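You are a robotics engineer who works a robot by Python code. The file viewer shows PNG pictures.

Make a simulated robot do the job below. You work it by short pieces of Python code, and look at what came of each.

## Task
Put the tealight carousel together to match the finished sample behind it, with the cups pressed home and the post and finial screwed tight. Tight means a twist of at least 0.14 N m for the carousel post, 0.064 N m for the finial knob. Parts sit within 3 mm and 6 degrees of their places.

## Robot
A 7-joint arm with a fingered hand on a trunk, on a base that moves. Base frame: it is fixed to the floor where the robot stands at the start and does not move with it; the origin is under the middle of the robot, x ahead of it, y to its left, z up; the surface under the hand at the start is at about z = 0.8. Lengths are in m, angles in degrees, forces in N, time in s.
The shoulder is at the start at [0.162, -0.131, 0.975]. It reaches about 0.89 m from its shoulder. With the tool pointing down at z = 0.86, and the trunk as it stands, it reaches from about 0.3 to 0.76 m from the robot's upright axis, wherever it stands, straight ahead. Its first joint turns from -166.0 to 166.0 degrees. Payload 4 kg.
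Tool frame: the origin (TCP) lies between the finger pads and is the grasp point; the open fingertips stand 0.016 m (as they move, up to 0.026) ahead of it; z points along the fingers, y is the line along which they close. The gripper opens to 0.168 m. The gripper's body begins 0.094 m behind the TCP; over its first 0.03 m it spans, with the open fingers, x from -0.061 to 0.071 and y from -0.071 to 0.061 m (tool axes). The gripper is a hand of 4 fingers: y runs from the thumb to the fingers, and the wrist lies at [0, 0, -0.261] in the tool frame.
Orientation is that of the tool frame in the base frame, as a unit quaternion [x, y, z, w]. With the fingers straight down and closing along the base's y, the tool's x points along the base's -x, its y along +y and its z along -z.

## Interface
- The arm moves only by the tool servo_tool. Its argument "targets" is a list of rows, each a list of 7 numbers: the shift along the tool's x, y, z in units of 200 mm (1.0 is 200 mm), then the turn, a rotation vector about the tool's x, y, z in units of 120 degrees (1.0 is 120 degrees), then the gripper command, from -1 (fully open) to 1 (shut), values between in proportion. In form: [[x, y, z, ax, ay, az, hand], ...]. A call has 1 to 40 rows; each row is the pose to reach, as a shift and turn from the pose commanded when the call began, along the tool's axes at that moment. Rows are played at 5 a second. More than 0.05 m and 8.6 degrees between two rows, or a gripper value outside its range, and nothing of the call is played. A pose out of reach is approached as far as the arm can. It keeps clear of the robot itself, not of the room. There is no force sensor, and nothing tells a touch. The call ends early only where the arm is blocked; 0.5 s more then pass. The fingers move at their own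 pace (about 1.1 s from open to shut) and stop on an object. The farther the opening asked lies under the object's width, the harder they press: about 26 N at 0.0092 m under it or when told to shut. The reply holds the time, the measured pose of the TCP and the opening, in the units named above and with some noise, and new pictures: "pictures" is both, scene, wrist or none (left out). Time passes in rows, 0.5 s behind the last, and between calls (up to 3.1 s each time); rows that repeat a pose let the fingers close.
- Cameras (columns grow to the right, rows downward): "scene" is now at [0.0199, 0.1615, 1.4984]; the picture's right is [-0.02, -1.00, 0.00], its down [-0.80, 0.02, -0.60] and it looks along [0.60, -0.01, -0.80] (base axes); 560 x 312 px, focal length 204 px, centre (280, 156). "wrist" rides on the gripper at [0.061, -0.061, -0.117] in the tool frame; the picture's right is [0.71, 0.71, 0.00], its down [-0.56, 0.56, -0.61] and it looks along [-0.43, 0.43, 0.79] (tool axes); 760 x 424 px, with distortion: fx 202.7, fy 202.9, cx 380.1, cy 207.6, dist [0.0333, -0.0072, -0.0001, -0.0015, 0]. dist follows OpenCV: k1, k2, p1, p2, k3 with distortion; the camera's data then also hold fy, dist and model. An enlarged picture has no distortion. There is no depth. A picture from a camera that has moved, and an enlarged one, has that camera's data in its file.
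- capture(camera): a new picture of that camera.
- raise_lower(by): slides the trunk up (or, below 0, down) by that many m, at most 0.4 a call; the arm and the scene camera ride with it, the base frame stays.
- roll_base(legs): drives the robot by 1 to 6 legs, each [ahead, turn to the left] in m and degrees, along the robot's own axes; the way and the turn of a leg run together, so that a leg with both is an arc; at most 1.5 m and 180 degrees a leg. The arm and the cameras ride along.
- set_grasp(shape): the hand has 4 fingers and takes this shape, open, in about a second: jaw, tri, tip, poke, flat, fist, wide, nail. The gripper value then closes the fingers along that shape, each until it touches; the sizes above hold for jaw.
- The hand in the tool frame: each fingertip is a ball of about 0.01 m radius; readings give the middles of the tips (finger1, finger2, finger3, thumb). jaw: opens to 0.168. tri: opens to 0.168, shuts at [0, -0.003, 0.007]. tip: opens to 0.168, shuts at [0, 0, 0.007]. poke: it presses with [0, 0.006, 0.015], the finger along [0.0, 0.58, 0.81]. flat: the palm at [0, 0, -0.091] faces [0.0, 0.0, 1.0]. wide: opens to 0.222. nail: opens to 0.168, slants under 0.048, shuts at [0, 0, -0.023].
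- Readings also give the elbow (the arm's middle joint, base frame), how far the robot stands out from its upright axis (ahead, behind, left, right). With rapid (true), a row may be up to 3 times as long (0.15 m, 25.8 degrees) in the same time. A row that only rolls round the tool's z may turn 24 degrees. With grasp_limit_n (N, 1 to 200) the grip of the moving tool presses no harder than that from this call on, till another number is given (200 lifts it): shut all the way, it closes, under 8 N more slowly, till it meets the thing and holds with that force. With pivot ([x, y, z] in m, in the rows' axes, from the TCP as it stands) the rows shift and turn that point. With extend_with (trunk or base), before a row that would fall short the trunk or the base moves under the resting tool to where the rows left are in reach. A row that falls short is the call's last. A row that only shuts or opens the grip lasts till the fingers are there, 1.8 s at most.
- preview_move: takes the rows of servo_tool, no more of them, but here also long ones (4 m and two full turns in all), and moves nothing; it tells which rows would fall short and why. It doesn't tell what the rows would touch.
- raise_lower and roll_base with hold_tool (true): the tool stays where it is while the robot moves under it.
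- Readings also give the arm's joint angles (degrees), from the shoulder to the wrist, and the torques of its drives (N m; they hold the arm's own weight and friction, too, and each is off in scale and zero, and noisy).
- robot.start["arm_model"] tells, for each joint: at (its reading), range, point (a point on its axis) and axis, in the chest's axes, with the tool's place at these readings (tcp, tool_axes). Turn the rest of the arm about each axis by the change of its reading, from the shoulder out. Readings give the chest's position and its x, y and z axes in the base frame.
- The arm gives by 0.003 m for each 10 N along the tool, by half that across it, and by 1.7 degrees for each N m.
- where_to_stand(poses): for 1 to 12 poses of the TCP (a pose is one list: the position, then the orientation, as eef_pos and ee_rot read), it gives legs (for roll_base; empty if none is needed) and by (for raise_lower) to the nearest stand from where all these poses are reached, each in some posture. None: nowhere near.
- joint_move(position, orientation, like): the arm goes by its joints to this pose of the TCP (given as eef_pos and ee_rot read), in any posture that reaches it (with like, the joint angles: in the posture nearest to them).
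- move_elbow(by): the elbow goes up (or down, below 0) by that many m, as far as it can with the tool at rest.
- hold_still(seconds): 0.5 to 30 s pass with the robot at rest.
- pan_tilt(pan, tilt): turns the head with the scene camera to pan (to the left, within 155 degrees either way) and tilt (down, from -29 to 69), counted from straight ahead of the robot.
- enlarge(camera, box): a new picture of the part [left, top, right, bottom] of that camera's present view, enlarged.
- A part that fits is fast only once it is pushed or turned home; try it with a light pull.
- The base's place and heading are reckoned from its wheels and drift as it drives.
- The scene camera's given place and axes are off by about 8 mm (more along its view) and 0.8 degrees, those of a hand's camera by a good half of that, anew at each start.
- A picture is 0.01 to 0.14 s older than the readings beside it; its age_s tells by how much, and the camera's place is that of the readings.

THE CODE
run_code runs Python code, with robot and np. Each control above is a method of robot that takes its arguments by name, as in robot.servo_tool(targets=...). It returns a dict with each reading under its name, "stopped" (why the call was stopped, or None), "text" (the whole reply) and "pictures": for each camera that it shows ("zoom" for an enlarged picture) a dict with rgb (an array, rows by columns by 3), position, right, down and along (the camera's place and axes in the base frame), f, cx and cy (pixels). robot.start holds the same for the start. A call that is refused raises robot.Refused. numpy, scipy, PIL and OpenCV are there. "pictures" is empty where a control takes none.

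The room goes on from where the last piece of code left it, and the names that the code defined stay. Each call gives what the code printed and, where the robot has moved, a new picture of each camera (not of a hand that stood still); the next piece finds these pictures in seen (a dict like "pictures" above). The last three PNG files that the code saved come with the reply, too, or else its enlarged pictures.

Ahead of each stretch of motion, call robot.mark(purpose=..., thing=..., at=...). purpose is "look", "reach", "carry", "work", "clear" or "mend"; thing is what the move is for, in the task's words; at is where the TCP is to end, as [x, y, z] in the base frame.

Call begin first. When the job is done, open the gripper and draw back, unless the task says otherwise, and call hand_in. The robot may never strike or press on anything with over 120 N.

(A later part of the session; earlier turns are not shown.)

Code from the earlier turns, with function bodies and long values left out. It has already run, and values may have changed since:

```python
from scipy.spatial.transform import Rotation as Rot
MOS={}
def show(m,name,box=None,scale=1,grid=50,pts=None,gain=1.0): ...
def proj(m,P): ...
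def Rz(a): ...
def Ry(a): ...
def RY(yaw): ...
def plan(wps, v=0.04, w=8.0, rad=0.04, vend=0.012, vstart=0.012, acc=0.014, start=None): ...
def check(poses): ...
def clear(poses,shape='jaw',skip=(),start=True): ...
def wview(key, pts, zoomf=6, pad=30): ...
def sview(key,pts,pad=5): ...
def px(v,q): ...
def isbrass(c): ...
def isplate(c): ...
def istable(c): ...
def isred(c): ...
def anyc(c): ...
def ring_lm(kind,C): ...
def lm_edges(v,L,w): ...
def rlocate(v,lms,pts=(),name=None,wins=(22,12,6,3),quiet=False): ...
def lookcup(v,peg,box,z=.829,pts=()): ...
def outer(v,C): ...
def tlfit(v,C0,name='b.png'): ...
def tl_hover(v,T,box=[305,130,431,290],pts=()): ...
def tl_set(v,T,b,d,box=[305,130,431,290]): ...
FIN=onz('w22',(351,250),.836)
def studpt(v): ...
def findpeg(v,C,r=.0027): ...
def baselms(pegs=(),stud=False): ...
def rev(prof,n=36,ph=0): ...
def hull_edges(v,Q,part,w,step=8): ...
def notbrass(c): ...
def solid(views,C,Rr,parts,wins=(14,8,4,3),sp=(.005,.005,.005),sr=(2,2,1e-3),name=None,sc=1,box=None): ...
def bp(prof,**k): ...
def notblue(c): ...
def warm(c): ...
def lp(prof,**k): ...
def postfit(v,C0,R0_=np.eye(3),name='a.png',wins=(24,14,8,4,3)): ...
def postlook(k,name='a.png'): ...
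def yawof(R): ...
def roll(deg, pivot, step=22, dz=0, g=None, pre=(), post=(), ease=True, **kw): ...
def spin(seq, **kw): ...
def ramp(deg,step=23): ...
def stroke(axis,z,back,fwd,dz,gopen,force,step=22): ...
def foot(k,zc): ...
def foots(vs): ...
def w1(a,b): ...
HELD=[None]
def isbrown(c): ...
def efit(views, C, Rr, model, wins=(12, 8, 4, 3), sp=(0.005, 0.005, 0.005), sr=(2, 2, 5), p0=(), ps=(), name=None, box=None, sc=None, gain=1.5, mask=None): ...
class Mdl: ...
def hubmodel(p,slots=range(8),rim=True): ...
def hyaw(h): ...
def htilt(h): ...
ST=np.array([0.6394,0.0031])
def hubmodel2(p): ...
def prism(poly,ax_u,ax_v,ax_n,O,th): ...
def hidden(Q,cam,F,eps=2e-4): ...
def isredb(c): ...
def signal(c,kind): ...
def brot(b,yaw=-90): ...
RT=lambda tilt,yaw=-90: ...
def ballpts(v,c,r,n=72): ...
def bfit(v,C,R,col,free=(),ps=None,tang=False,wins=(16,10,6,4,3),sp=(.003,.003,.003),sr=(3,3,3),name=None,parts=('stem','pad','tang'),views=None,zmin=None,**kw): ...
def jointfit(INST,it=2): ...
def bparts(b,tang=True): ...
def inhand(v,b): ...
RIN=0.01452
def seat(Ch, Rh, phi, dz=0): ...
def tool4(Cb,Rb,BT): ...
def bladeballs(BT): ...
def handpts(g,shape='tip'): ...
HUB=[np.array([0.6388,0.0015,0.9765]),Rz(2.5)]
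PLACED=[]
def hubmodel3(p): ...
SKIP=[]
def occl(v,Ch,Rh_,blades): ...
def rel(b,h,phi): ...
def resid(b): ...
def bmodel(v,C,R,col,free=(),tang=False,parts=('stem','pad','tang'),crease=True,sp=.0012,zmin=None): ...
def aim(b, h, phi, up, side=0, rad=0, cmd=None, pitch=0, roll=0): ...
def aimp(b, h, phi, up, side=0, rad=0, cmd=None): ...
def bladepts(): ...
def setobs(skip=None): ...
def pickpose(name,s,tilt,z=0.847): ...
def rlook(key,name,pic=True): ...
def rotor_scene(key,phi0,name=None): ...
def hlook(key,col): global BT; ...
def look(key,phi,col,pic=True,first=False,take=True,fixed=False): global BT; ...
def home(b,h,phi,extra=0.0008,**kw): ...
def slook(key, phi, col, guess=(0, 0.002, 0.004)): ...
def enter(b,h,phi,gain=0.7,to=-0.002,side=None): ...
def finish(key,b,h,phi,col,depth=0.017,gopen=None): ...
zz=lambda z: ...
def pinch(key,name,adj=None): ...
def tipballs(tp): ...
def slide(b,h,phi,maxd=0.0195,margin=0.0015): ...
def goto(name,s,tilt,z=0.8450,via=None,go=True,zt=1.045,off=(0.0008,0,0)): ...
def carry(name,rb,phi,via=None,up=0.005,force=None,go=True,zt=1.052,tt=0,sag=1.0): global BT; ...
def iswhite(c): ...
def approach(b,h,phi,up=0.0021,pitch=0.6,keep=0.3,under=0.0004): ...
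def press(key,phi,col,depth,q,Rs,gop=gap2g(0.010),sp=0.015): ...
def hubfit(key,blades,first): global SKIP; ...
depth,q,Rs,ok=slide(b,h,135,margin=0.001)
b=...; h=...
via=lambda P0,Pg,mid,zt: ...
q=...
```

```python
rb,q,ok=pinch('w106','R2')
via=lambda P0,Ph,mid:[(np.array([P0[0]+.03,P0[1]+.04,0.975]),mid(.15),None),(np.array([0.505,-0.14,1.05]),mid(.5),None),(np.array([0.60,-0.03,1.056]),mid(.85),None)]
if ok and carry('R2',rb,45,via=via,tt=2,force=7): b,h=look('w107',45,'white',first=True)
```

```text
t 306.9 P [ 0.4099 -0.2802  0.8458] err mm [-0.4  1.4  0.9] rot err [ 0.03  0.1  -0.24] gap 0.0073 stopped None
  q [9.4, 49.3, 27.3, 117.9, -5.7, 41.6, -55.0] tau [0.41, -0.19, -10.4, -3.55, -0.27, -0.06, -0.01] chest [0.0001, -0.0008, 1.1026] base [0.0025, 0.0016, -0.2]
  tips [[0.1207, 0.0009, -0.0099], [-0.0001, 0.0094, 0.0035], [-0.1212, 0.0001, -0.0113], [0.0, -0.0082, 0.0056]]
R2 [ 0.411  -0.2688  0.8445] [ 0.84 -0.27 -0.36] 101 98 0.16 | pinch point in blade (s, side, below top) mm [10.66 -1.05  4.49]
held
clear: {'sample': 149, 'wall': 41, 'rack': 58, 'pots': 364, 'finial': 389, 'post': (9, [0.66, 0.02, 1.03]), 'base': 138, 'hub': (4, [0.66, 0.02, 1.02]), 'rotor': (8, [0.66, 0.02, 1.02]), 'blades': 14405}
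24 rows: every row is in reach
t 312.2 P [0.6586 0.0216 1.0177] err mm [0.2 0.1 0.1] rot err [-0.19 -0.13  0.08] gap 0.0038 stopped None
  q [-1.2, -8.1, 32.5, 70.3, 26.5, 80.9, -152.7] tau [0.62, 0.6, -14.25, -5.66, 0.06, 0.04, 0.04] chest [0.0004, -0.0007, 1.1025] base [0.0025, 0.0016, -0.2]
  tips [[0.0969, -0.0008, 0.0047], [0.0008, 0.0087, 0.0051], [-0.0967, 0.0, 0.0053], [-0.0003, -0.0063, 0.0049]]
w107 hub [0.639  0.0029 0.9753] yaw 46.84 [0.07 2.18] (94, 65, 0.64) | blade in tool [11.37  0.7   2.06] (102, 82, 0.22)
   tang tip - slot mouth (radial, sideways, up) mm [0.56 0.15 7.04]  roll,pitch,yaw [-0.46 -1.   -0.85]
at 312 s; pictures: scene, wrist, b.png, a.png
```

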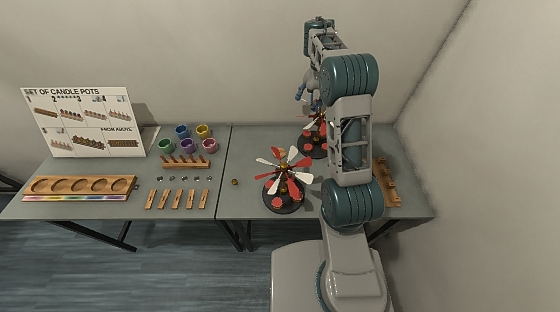

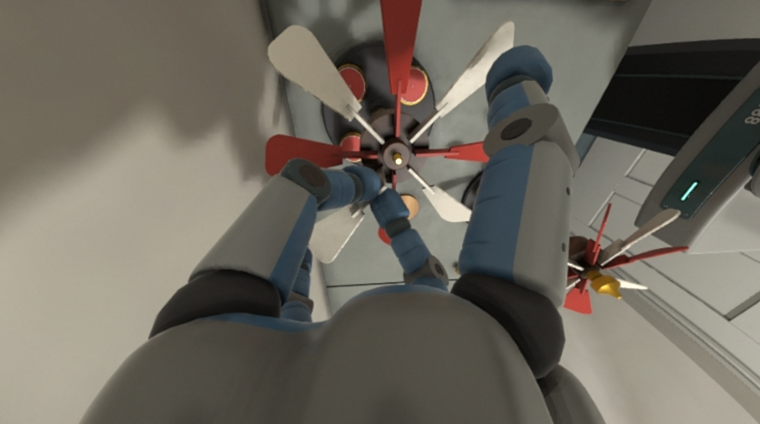

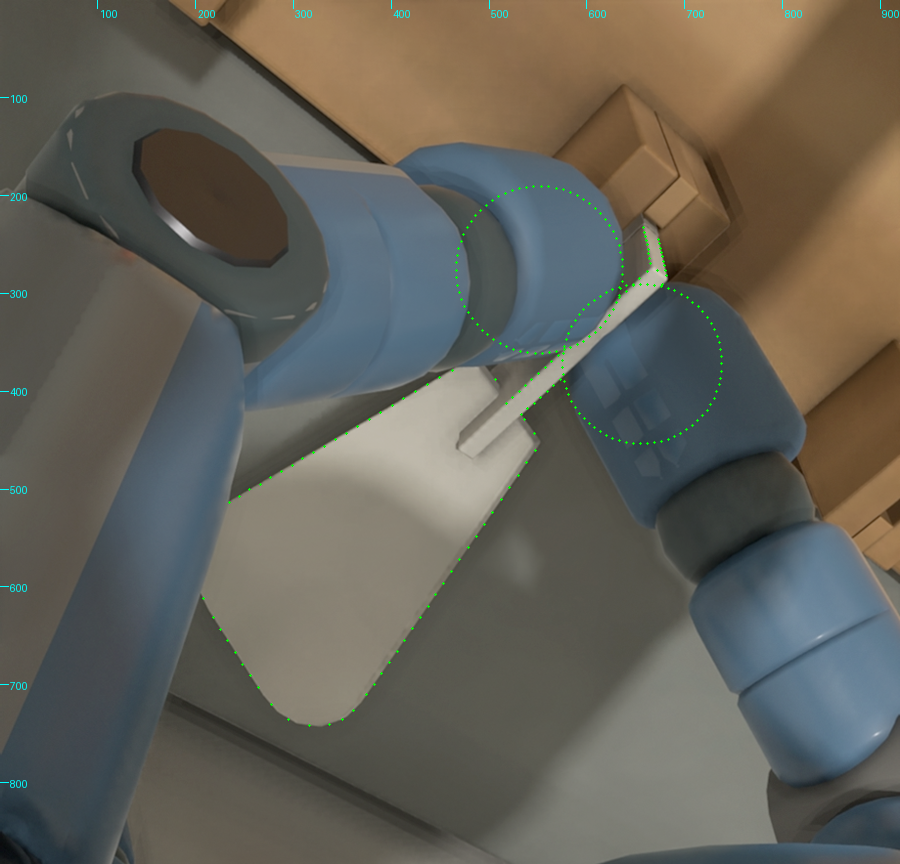

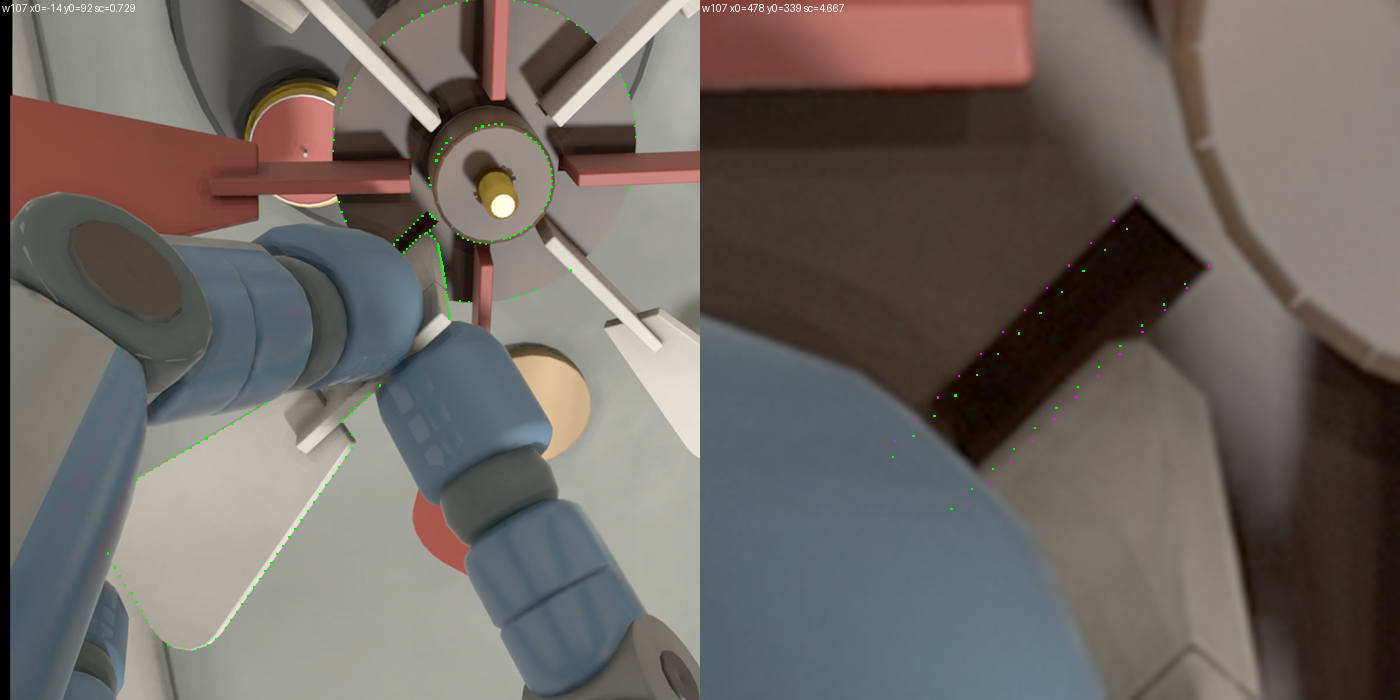

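```python
resid(b)
def hubmodel4(p):
    Q,T,O,G=hubmodel3(p);return Q,T,O,G[:-1]
def hubfit(key,blades,first):
    global SKIP
    oth=lambda C,R_:[(C+R_@Rz(45*k)@[RIN,0,.012],R_@Rz(45*k)) for k,c in PLACED]
    C=HUB[0];R_=Rz(hyaw({'R':HUB[1]}));SKIP=[k for k,c in PLACED]
    return efit([key],C,R_,hubmodel4,wins=(12,6,4,3),sp=(.003,.003,.0015),sr=(.2,.2,3),mask=occl(key,C,R_,blades+oth(C,R_)),name='c.png')
HUB[1]=Rz(45.82)
h=hubfit('w107',[(b['C'],b['R'])],False);print(h['C'],hyaw(h),htilt(h),h['n'],h['inl'],h['res'],h['sd']);print(rel(b,h,45))
b2=bfit('w107',b['C'],b['R'],'white',tang=True,wins=(6,4,3),name='b.png',gain=1.0)
```

```text
stem sil [16.3  1.2 -0.1] [25.8  1.2 -0.1] 8 / 22 res 0.04 sd 0.51
stem sil [  0.    1.2 -10.9] [ 0.   1.2 -1. ] 9 / 9 res 0.04 sd 0.92
pad sil [28.5  6.1  0.2] [71.1 13.4  6.4] 22 / 22 res -0.26 sd 0.10
pad sil [84.5  4.   0.8] [84.5 -5.3 -7.1] 7 / 7 res -0.31 sd 0.77
pad sil [ 69.1 -13.1 -13.9] [36.6 -7.5 -9.2] 17 / 22 res -1.69 sd 0.24
tang sil [  6.3  -1.3 -34.9] [  1.9  -1.3 -34.9] 6 / 8 res 0.41 sd 0.12
tang sil [  0.6  -1.3 -34.2] [  0.2  -1.3 -33.5] 2 / 2 res 0.07 sd 0.08
tang sil [ -0.2   1.3 -31.9] [ -0.2   1.3 -12.8] 21 / 21 res 0.09 sd 0.08
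tang sil [ -0.2   0.4 -32.8] [ -0.2  -0.4 -32.8] 2 / 2 res -0.07 sd 0.08
[0.6389 0.0027 0.9759] 45.95631950448986 [0.04 0.01] 53 51 0.23 [0.06 0.06 0.27 0.19 0.19 0.31]
(array([0.0009, 0.0003, 0.006 ]), array([1.1306, 0.4827, 0.0041]))
at 312 s; pictures: c.png, b.png
```

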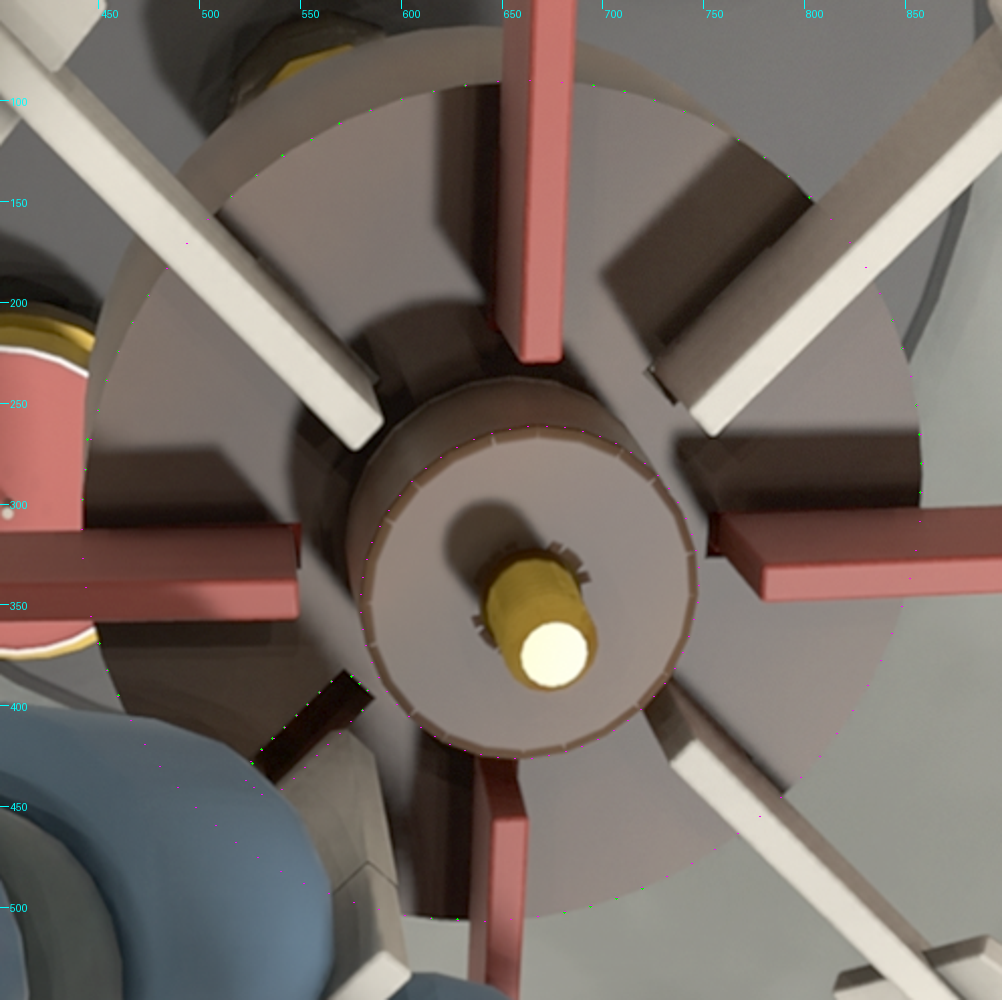

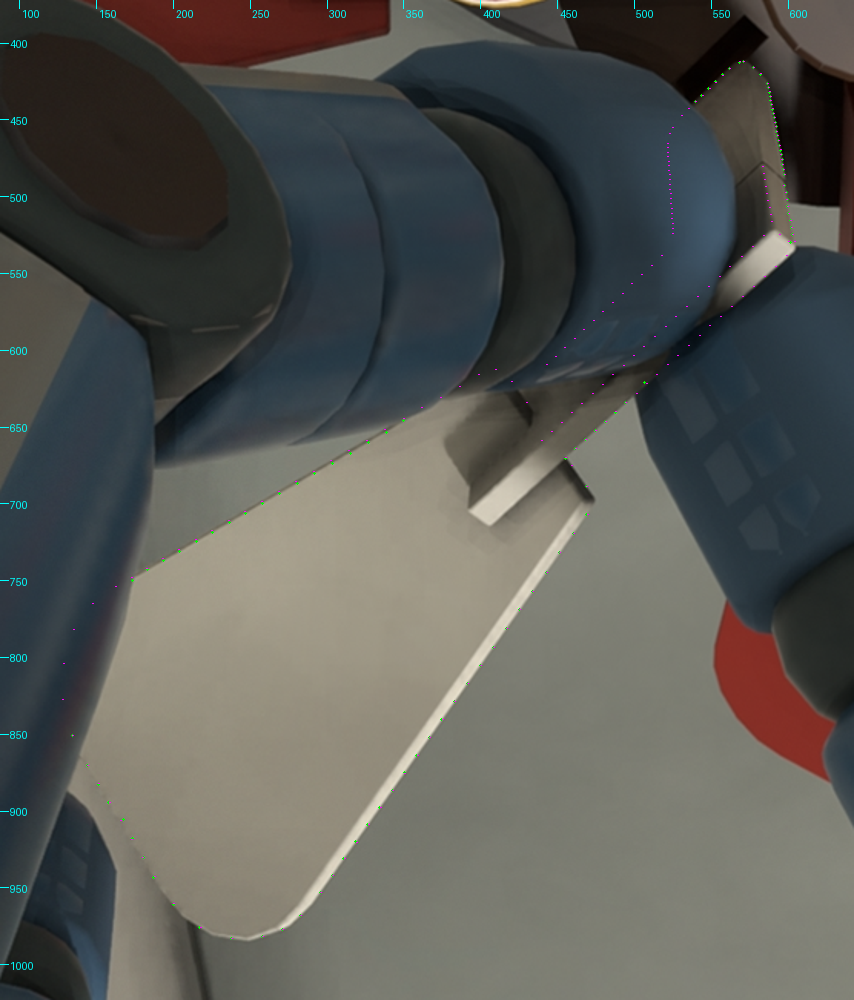

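```python
HUB[0]=h['C'];HUB[1]=h['R']
if approach(b,h,45,pitch=0.9,keep=0.6): b,h=look('w108',45,'white')
```

```text
4 rows: every row is in reach
t 313.2 P [0.6594 0.0207 1.0137] err mm [ 1.3 -0.7  0.1] rot err [ 0.02 -0.02 -0.02] gap 0.0037 stopped None
  q [-1.3, -8.4, 32.9, 70.4, 27.8, 80.3, -153.5] tau [0.36, 0.28, -13.96, -5.67, 0.07, -0.05, 0.03] chest [0.0004, -0.0007, 1.1025] base [0.0025, 0.0016, -0.2]
  tips [[0.0981, -0.0001, 0.0053], [0.0008, 0.0087, 0.0051], [-0.0967, 0.0, 0.0053], [-0.0003, -0.0063, 0.0049]]
w108 hub [0.6393 0.0019 0.9752] yaw 45.89 [0.03 0.01] (46, 46, 0.28) | blade in tool [11.41  0.89  2.21] (102, 82, 0.19)
   tang tip - slot mouth (radial, sideways, up) mm [ 0.87 -0.88  2.55]  roll,pitch,yaw [-0.65  0.83  0.1 ]
at 313 s; pictures: scene, wrist, c.png, a.png
```

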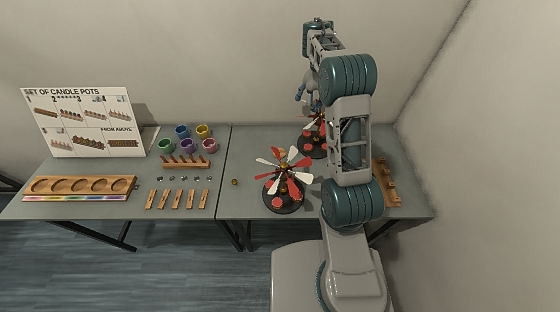

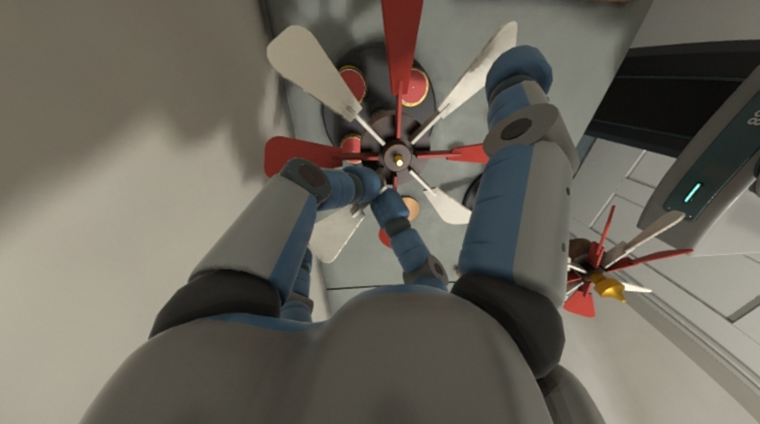

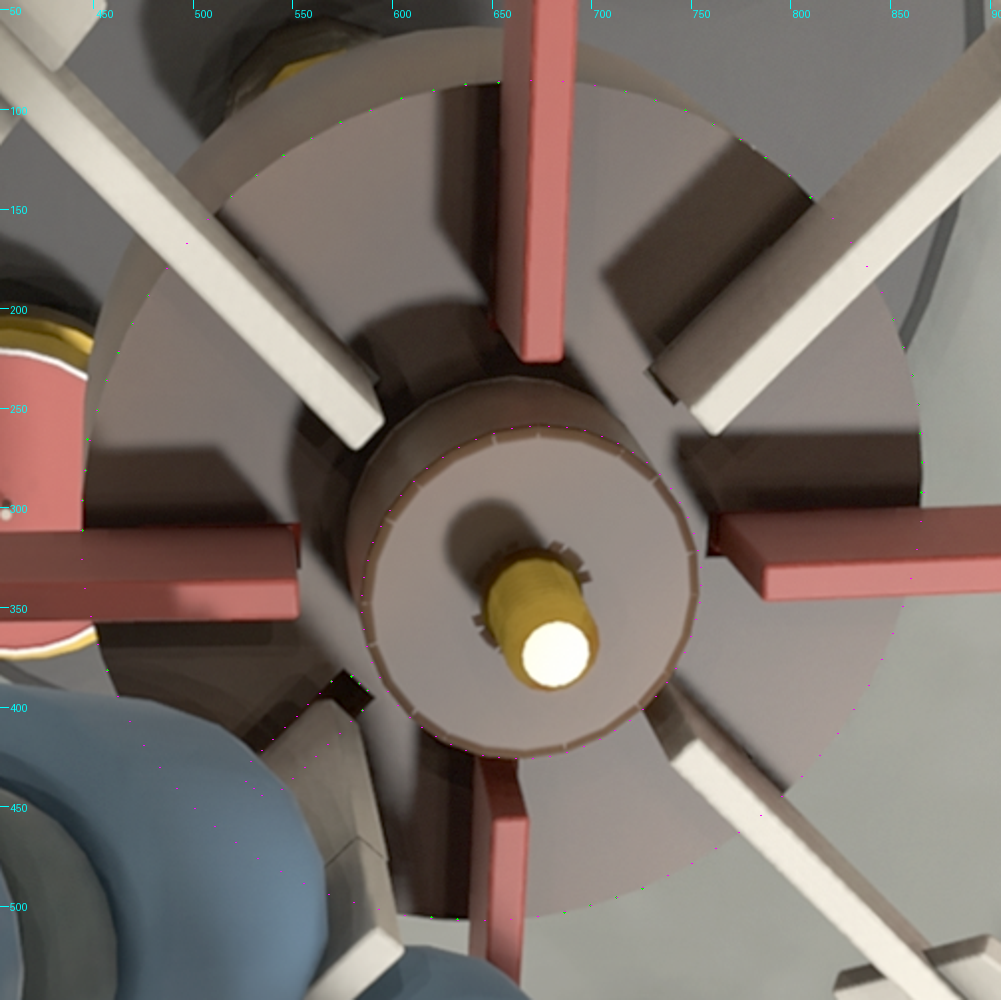

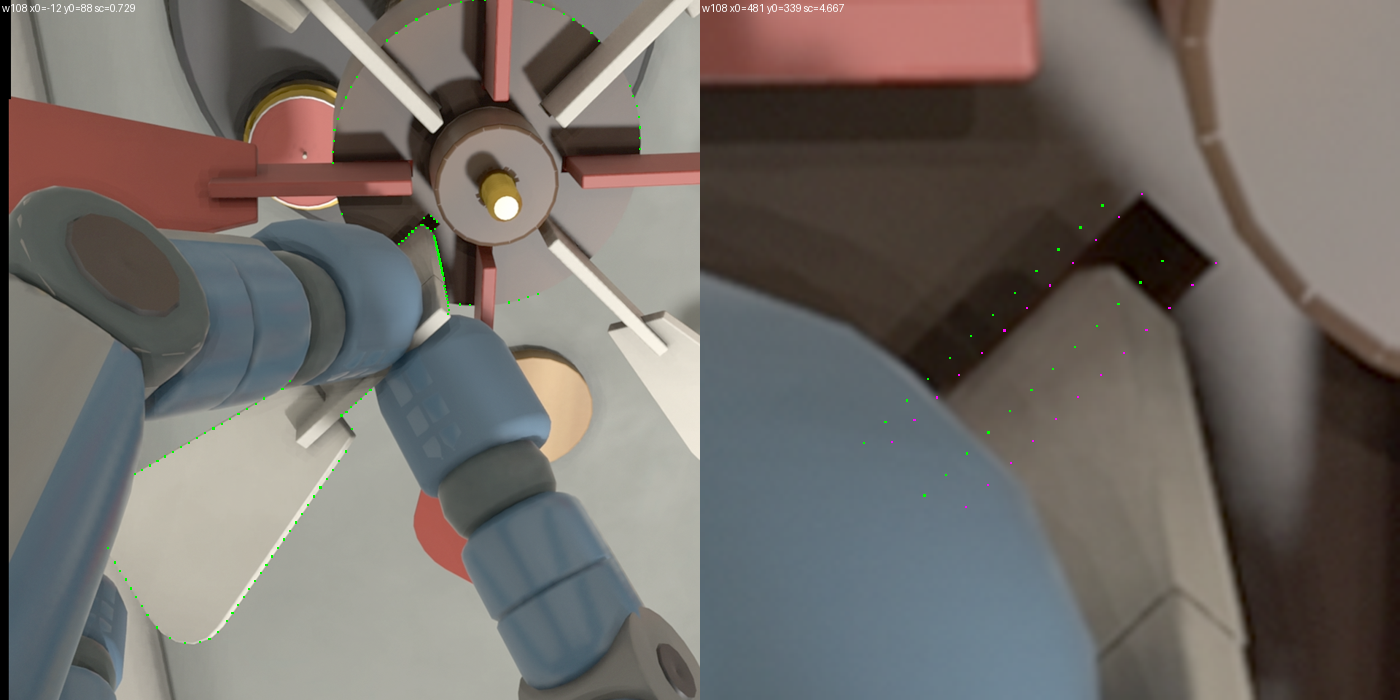

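```python
enter(b,h,45,gain=0.6,side=0.0005,to=-0.0016)
b,h=look('w109',45,'white')
```

```text
t 314.3 P [0.6594 0.0233 1.0096] err mm [2.  2.  0.1] rot err [ 0.02 -0.02 -0.02] gap 0.0037 stopped None
  q [-1.3, -8.1, 32.4, 72.1, 25.1, 79.3, -151.0] tau [0.31, 0.24, -14.32, -5.59, 0.03, -0.01, 0.03] chest [0.0004, -0.0008, 1.1025] base [0.0025, 0.0016, -0.2]
  tips [[0.0981, -0.0001, 0.0053], [0.0008, 0.0087, 0.0051], [-0.0967, 0.0, 0.0053], [-0.0003, -0.0063, 0.0049]]
w109 hub [0.6395 0.0023 0.9746] yaw 48.66 [-0.01 -0.01] (13, 6, 1.62) | blade in tool [11.29  0.97  2.22] (91, 79, 0.24)
   tang tip - slot mouth (radial, sideways, up) mm [ 2.2  -0.04 -0.99]  roll,pitch,yaw [-0.42  1.35 -2.7 ]
at 314 s; pictures: scene, wrist, c.png, a.png
```

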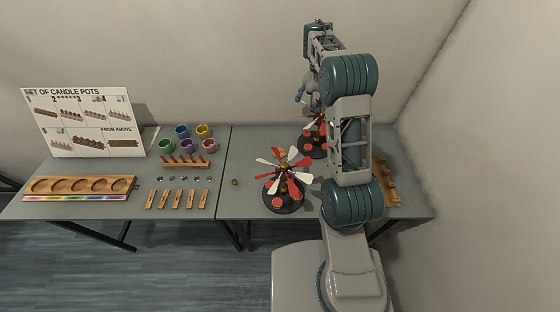

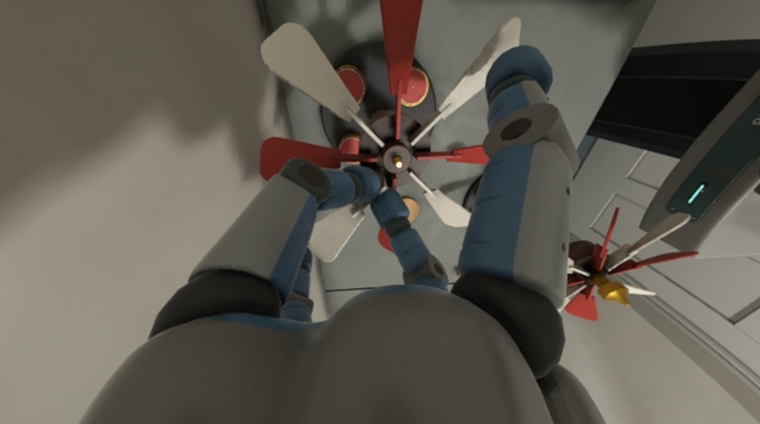

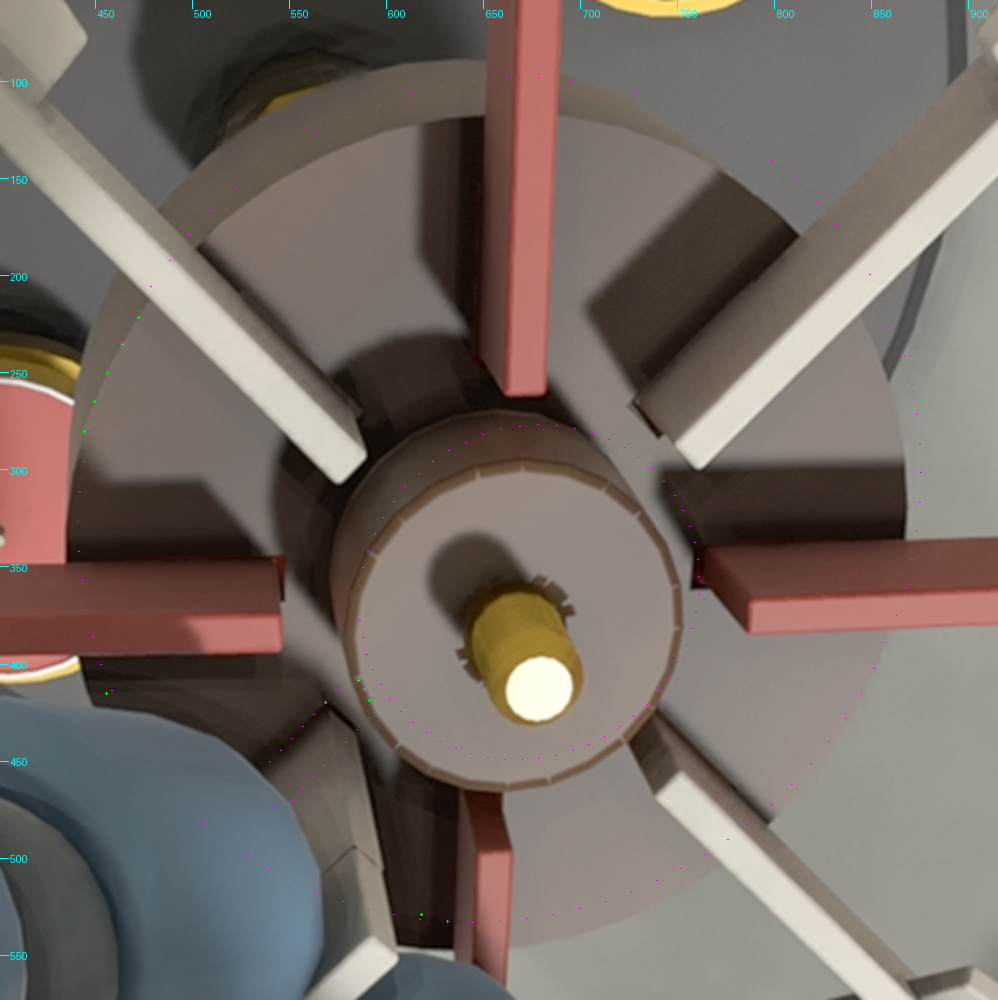

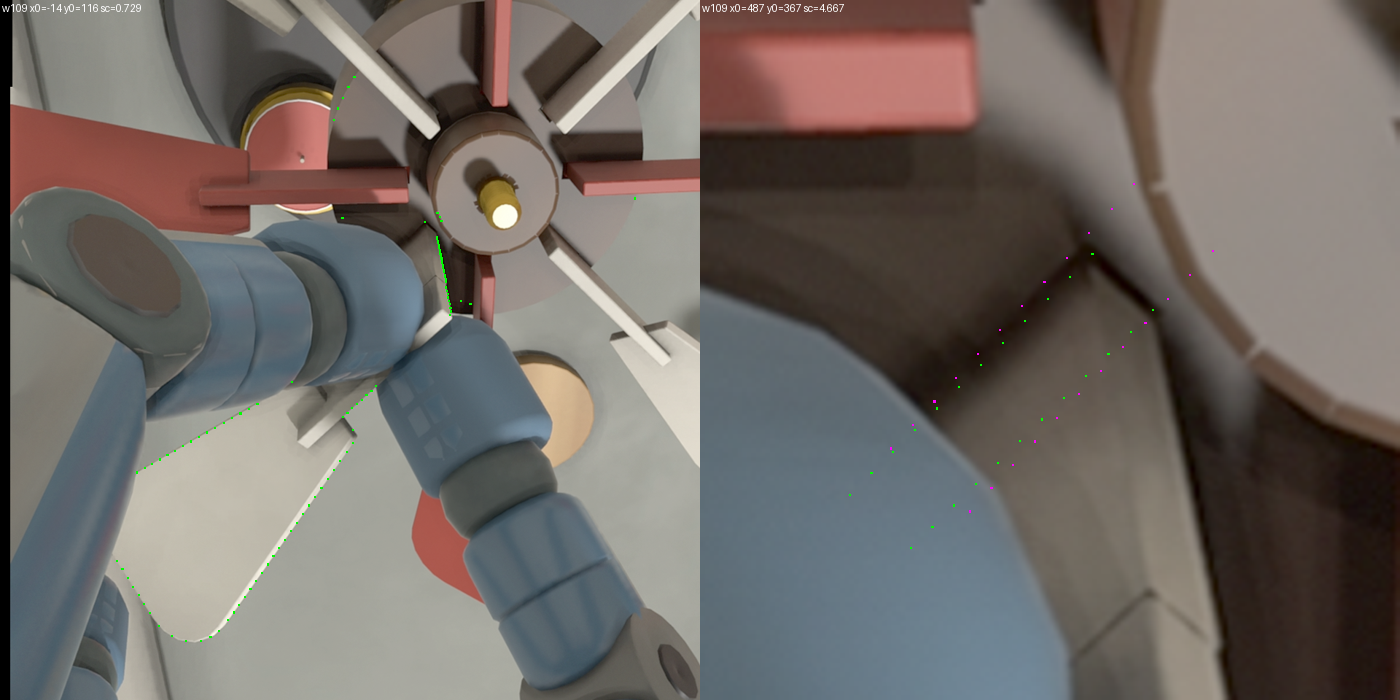

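```python
_hf=hubfit
def hubfit(key,blades,first):
    C0=HUB[0].copy();hs=[]
    for dx,dy in((0,0),(.0015,.0015),(-.0015,.0015),(.0015,-.0015),(-.0015,-.0015)):
        HUB[0]=C0+[dx,dy,0];hs.append(_hf(key,blades,first))
        if hs[-1]['inl']>42 and hs[-1]['res']<.35: break
    HUB[0]=C0;return max(hs,key=lambda h:h['inl'])
HUB[0]=np.array([0.6393,0.0025,0.9756]);HUB[1]=Rz(45.9)
b,h=look('w109',45,'white',take=False)
```

```text
w109 hub [0.6404 0.0041 0.9755] yaw 45.61 [0.02 0.03] (45, 42, 0.24) | blade in tool [11.26  0.98  2.24] (90, 82, 0.26)
   tang tip - slot mouth (radial, sideways, up) mm [ 0.19  0.57 -2.  ]  roll,pitch,yaw [-0.39  1.32  0.36]
at 314 s; pictures: c.png, a.png
```

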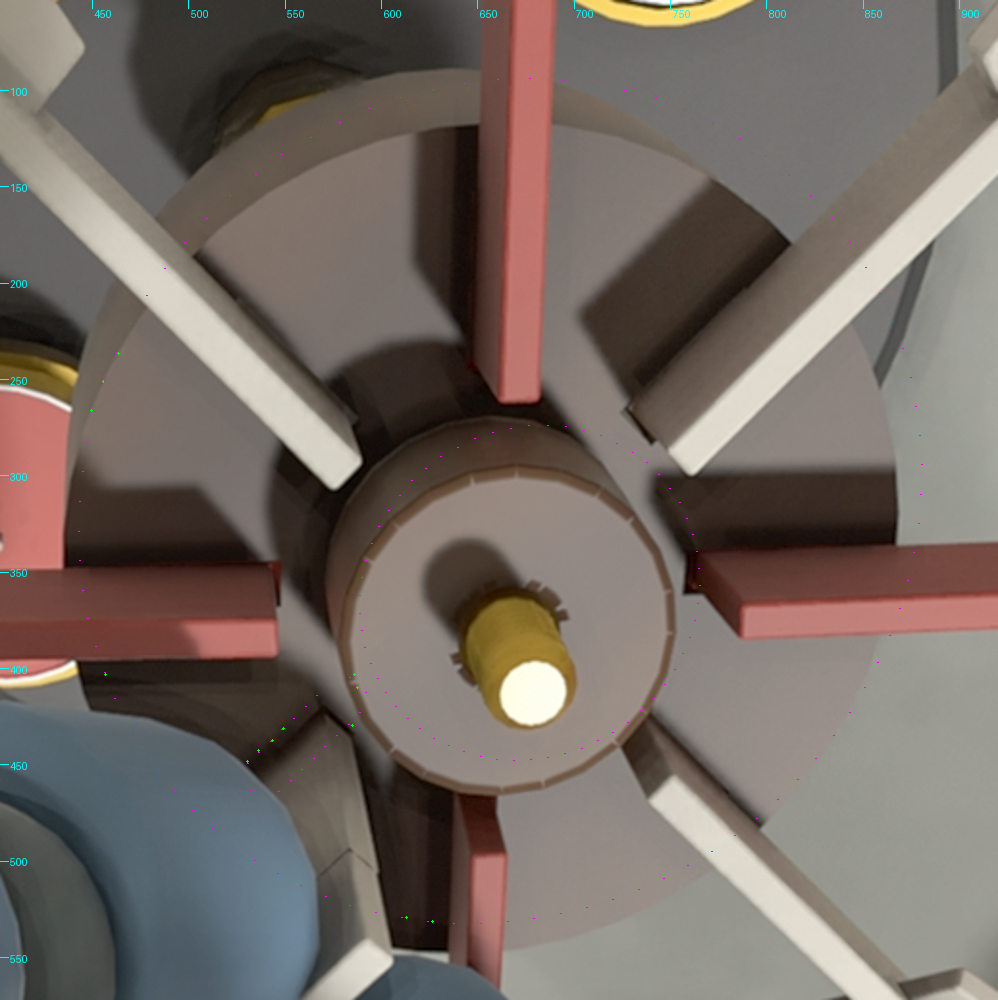

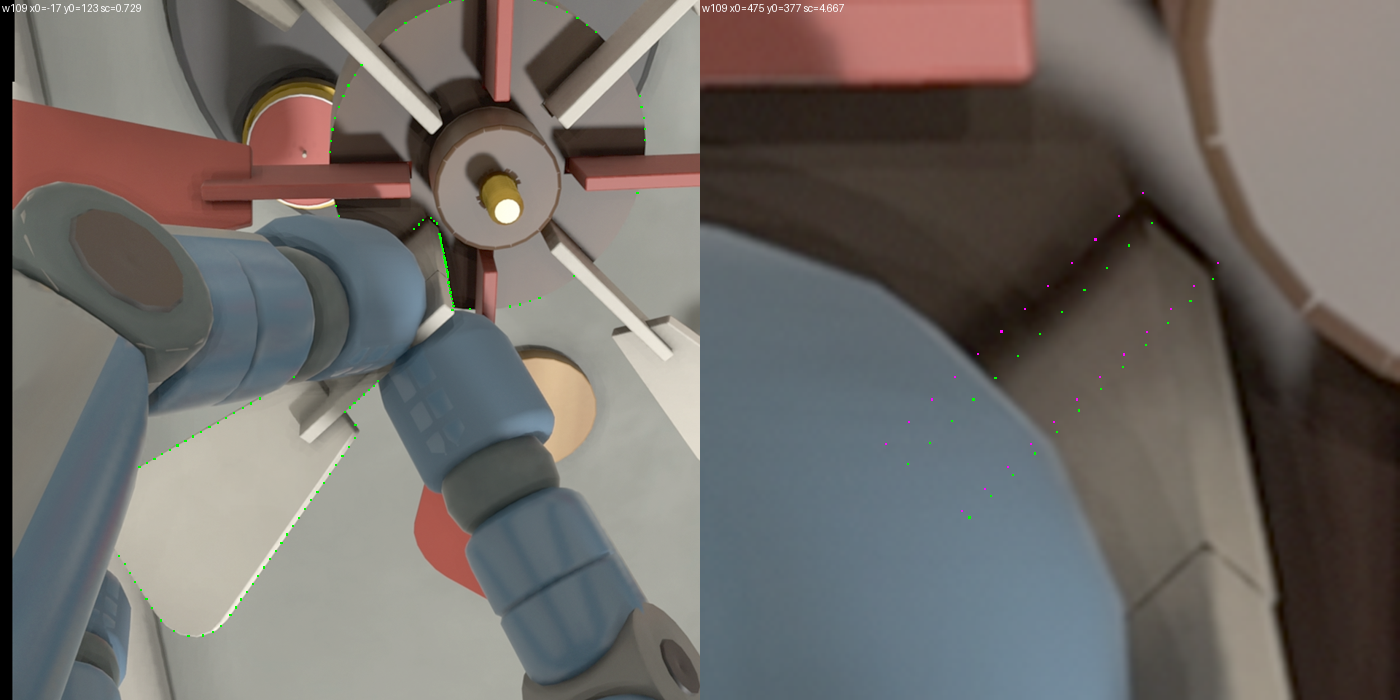

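```python
depth,q,Rs,ok=slide(b,h,45,margin=0.001)
if ok: b,h,d=press('w110',45,'white',depth,q,Rs)
```

```text
depth 14.0 limited by ball 1
t 315.2 P [0.6555 0.0215 0.9977] err mm [-1.9  0.3  0.2] rot err [ 0.12  0.02 -0.02] gap 0.0037 stopped None
  q [-1.4, -7.3, 32.2, 74.7, 20.7, 76.9, -147.2] tau [0.38, 0.22, -14.08, -5.61, 0.06, 0.03, 0.04] chest [0.0003, -0.0008, 1.1025] base [0.0025, 0.0016, -0.2]
  tips [[0.0981, -0.0001, 0.0053], [0.0008, 0.0087, 0.0051], [-0.0967, 0.0, 0.0053], [-0.0003, -0.0063, 0.0049]]
t 317.8 P [0.6589 0.0248 1.0012] err mm [-0.9  0.2  0.7] rot err [ 0.07 -0.12  0.2 ] gap 0.0002 stopped None
  q [-1.4, -7.9, 32.9, 72.9, 22.3, 78.0, -148.4] tau [0.69, 0.24, -14.2, -5.47, 0.07, -0.01, 0.04] chest [0.0003, -0.0008, 1.1025] base [0.0025, 0.0016, -0.2]
  tips [[0.1075, -0.0006, 0.0005], [-0.0001, 0.0063, 0.0051], [-0.1068, -0.0003, 0.0001], [0.0, -0.0052, 0.0051]]
w110 hub [0.6385 0.0031 0.9756] yaw 42.75 [0.   0.03] (41, 40, 0.19) blade off seat mm [-0.16 -0.07  3.29] [0.95 0.17 0.1 ] (23, 18, 0.6)
at 318 s; pictures: scene, wrist, c.png, a.png
```

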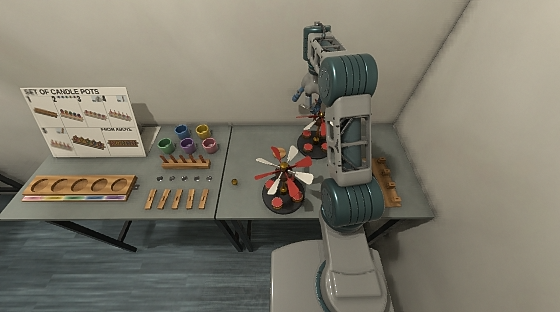

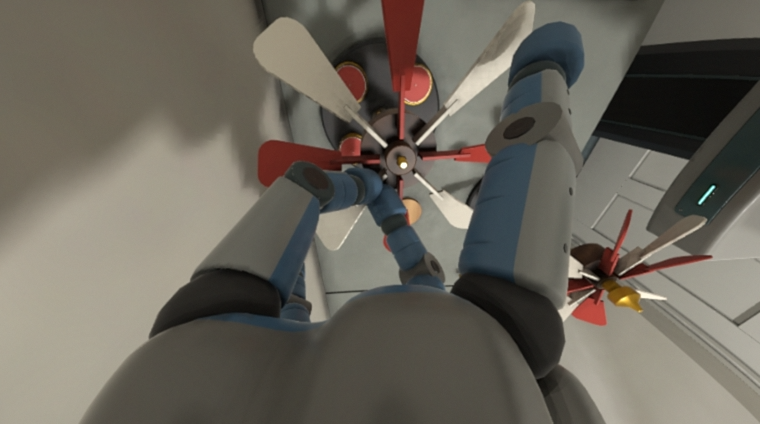

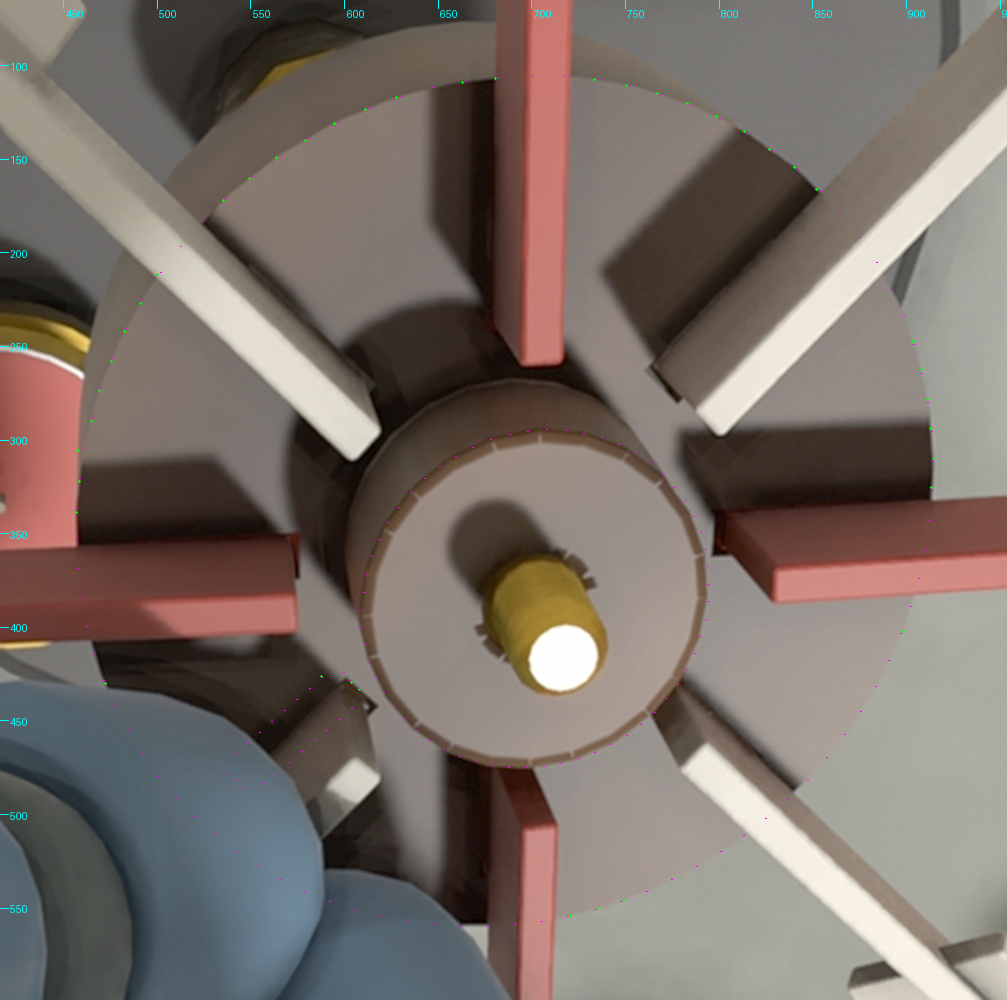

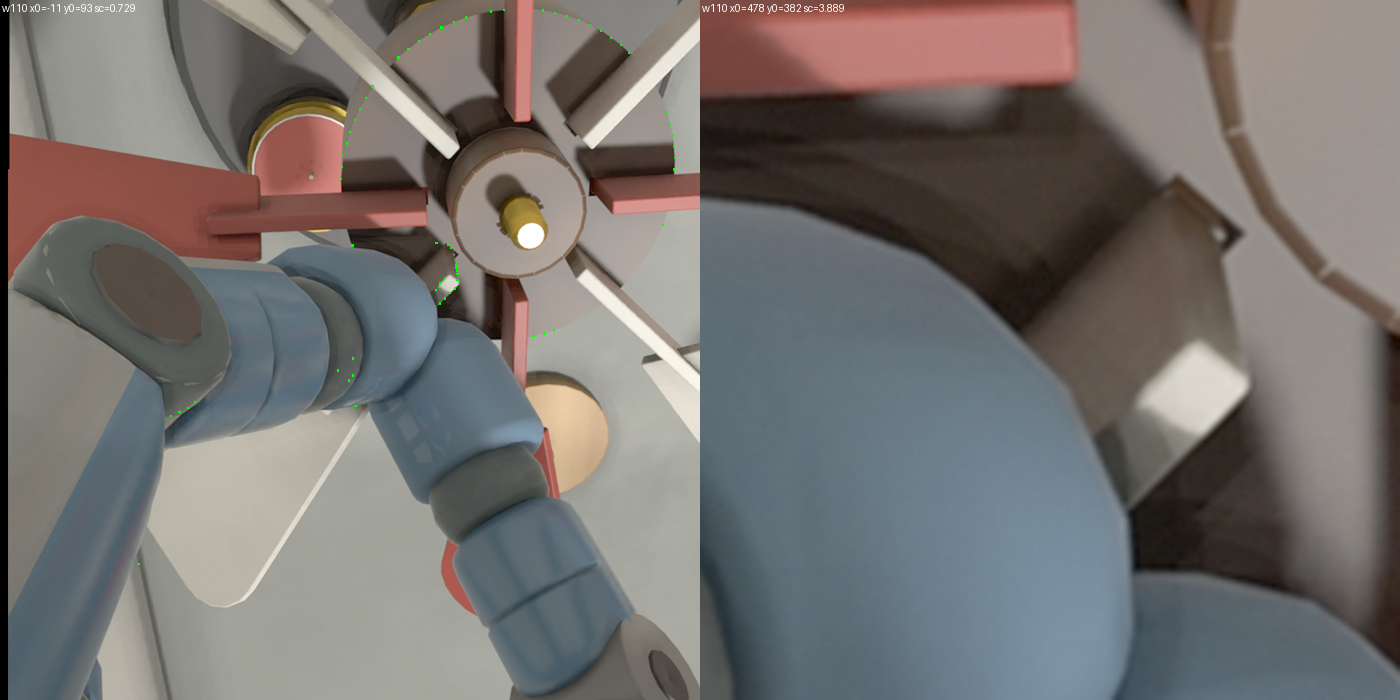

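```python
PLACED.append((0,'white'));HELD[0]=None
m=wview('w110b',[np.r_[ST,0.985]+[a,b_,0] for a in(-.085,.06) for b_ in(-.085,.06)]+[[.64,-.1,.99],[.54,0,.99],[.74,0,.99]]);print(m['rgb'].shape)
def allblades(v,C,yaw,name=None):
    E=[]
    for k,c in sorted(PLACED):
        best=None
        for da in(-2,0,2):
            Rs=Rz(yaw+da+45*k);Cs=C+Rs@[RIN,0,.012]
            try: bb=bfit(v,Cs+[0,0,.0004],Rs@Ry(1.2),c,wins=(10,6,4,3),sp=(.0004,.0004,.003),sr=(1.5,1.5,2))
            except Exception as e: continue
            if best is None or bb['inl']>best['inl']: best=bb
        if best is None: print(k,'no fit');continue
        a=np.degrees(np.arctan2(best['R'][1,0],best['R'][0,0]));Rs=Rz(a)
        print(k,c,'dir %.1f'%((a-45*k+180)%360-180),'r %.1f'%(1000*np.hypot(*(best['C']-C)[:2])),'top above hub face %.1f'%(1000*(best['C'][2]-C[2])),np.round(np.degrees(Rot.from_matrix(Rs.T@best['R']).as_rotvec()),1),best['n'],best['inl']);E.append(best['obs'][0][2])
    if name: show(v,name,scale=min(1,1300/max(MOS[v]['rgb'].shape[:2])),gain=1.2,grid=200,pts=np.vstack(E))
allblades('w110b',h['C'],46.5,'a.png')
HUB[0]=np.array([0.6390,0.0025,0.9759]);HUB[1]=Rz(46.5);setobs()
print(FIN)
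```

```text
(1370, 2035, 3)
0 white dir 48.6 r 15.0 top above hub face 12.4 [ 0.1  2.5 -0. ] 28 26
1 red dir 47.6 r 14.3 top above hub face 14.3 [-1.4  0.7  0. ] 35 35
2 white dir 47.6 r 14.9 top above hub face 12.6 [ 0.2  1.2 -0. ] 89 86
3 red dir 47.7 r 15.3 top above hub face 12.0 [-1.1  1.3  0. ] 100 99
4 white dir 48.0 r 14.9 top above hub face 12.8 [-1.7  0.8  0. ] 120 117
5 red dir 47.8 r 15.1 top above hub face 13.3 [-0.1  0.5  0. ] 78 75
6 white dir 47.6 r 15.2 top above hub face 13.1 [ 0.5  1.4 -0. ] 111 109
7 red dir 47.2 r 15.0 top above hub face 12.0 [ 1.4  1.  -0. ] 97 91
[0.4331 0.3546 0.836 ]
at 318 s; pictures: a.png
```

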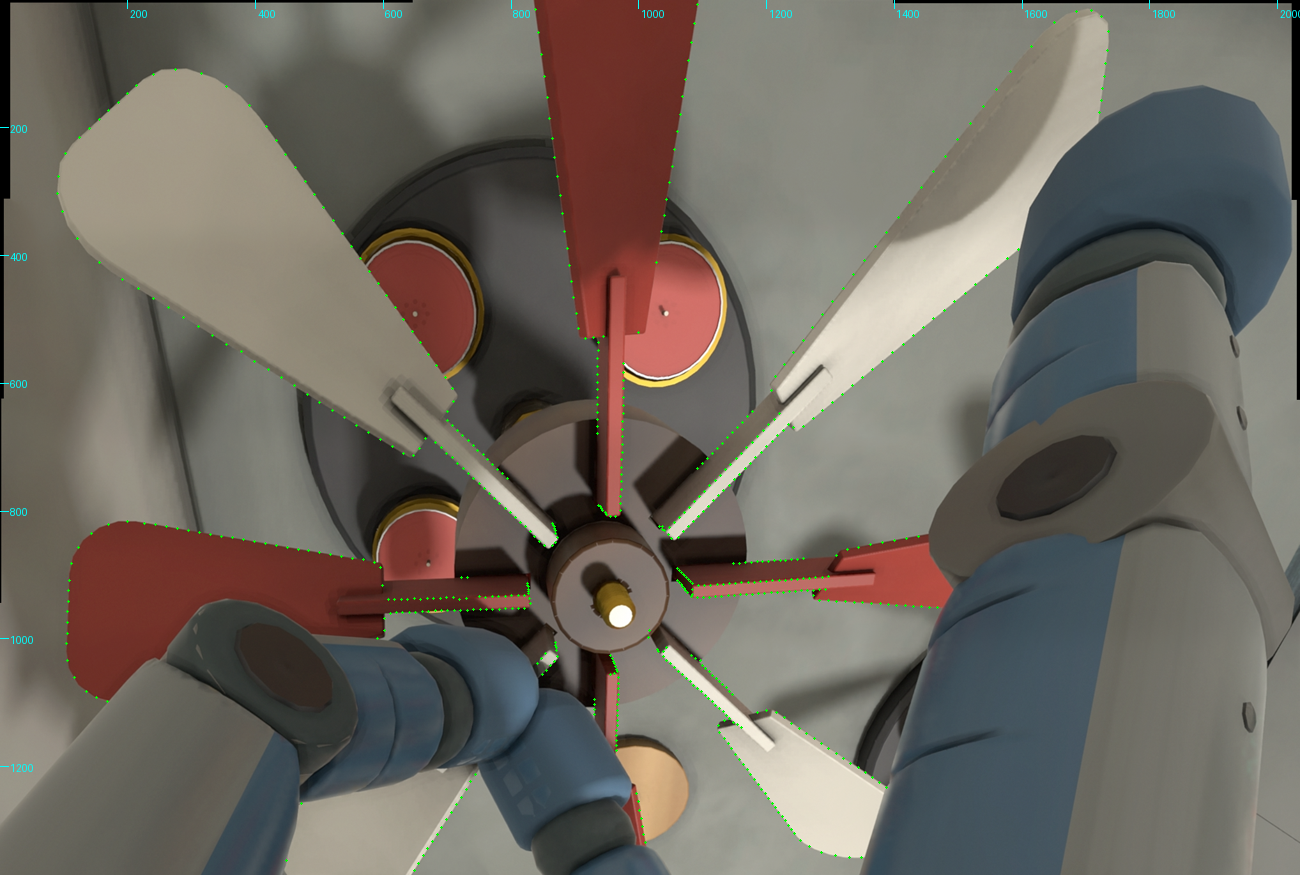

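```python
FINP=np.array([0.4333,0.3548])
ps1=plan([((0.659,0.026,1.025),None,None),((0.635,0.06,1.06),RY(55),None)],v=0.025,rad=0.02)
check(ps1);clear(ps1[2:],'tip',start=False)
print(len(ps1))
for p in ps1: print(np.round(p[0],4),round(yawof(p[1]),1))
sview('s111',[np.r_[FINP,.8]+[a,b,c] for a in(-.03,.03) for b in(-.03,.03) for c in(0,.04)])
show('s111','a.png',scale=2,gain=1.2,pts=proj('s111',np.array([[*FINP,.833],[*FINP,.8]])))
```

```text
5 rows: every row is in reach
clear: {'sample': 139, 'wall': 66, 'rack': 236, 'pots': 343, 'finial': 380, 'post': 46, 'base': 189, 'hub': 51, 'rotor': 40, 'blades': 14401}
5
[0.6592 0.0255 1.0113] 45.9
[0.6545 0.0324 1.0301] 47.4
[0.6456 0.045  1.0446] 51.0
[0.6388 0.0546 1.0544] 53.6
[0.635 0.06  1.06 ] 55.0
at 318 s; pictures: scene, wrist, a.png
```

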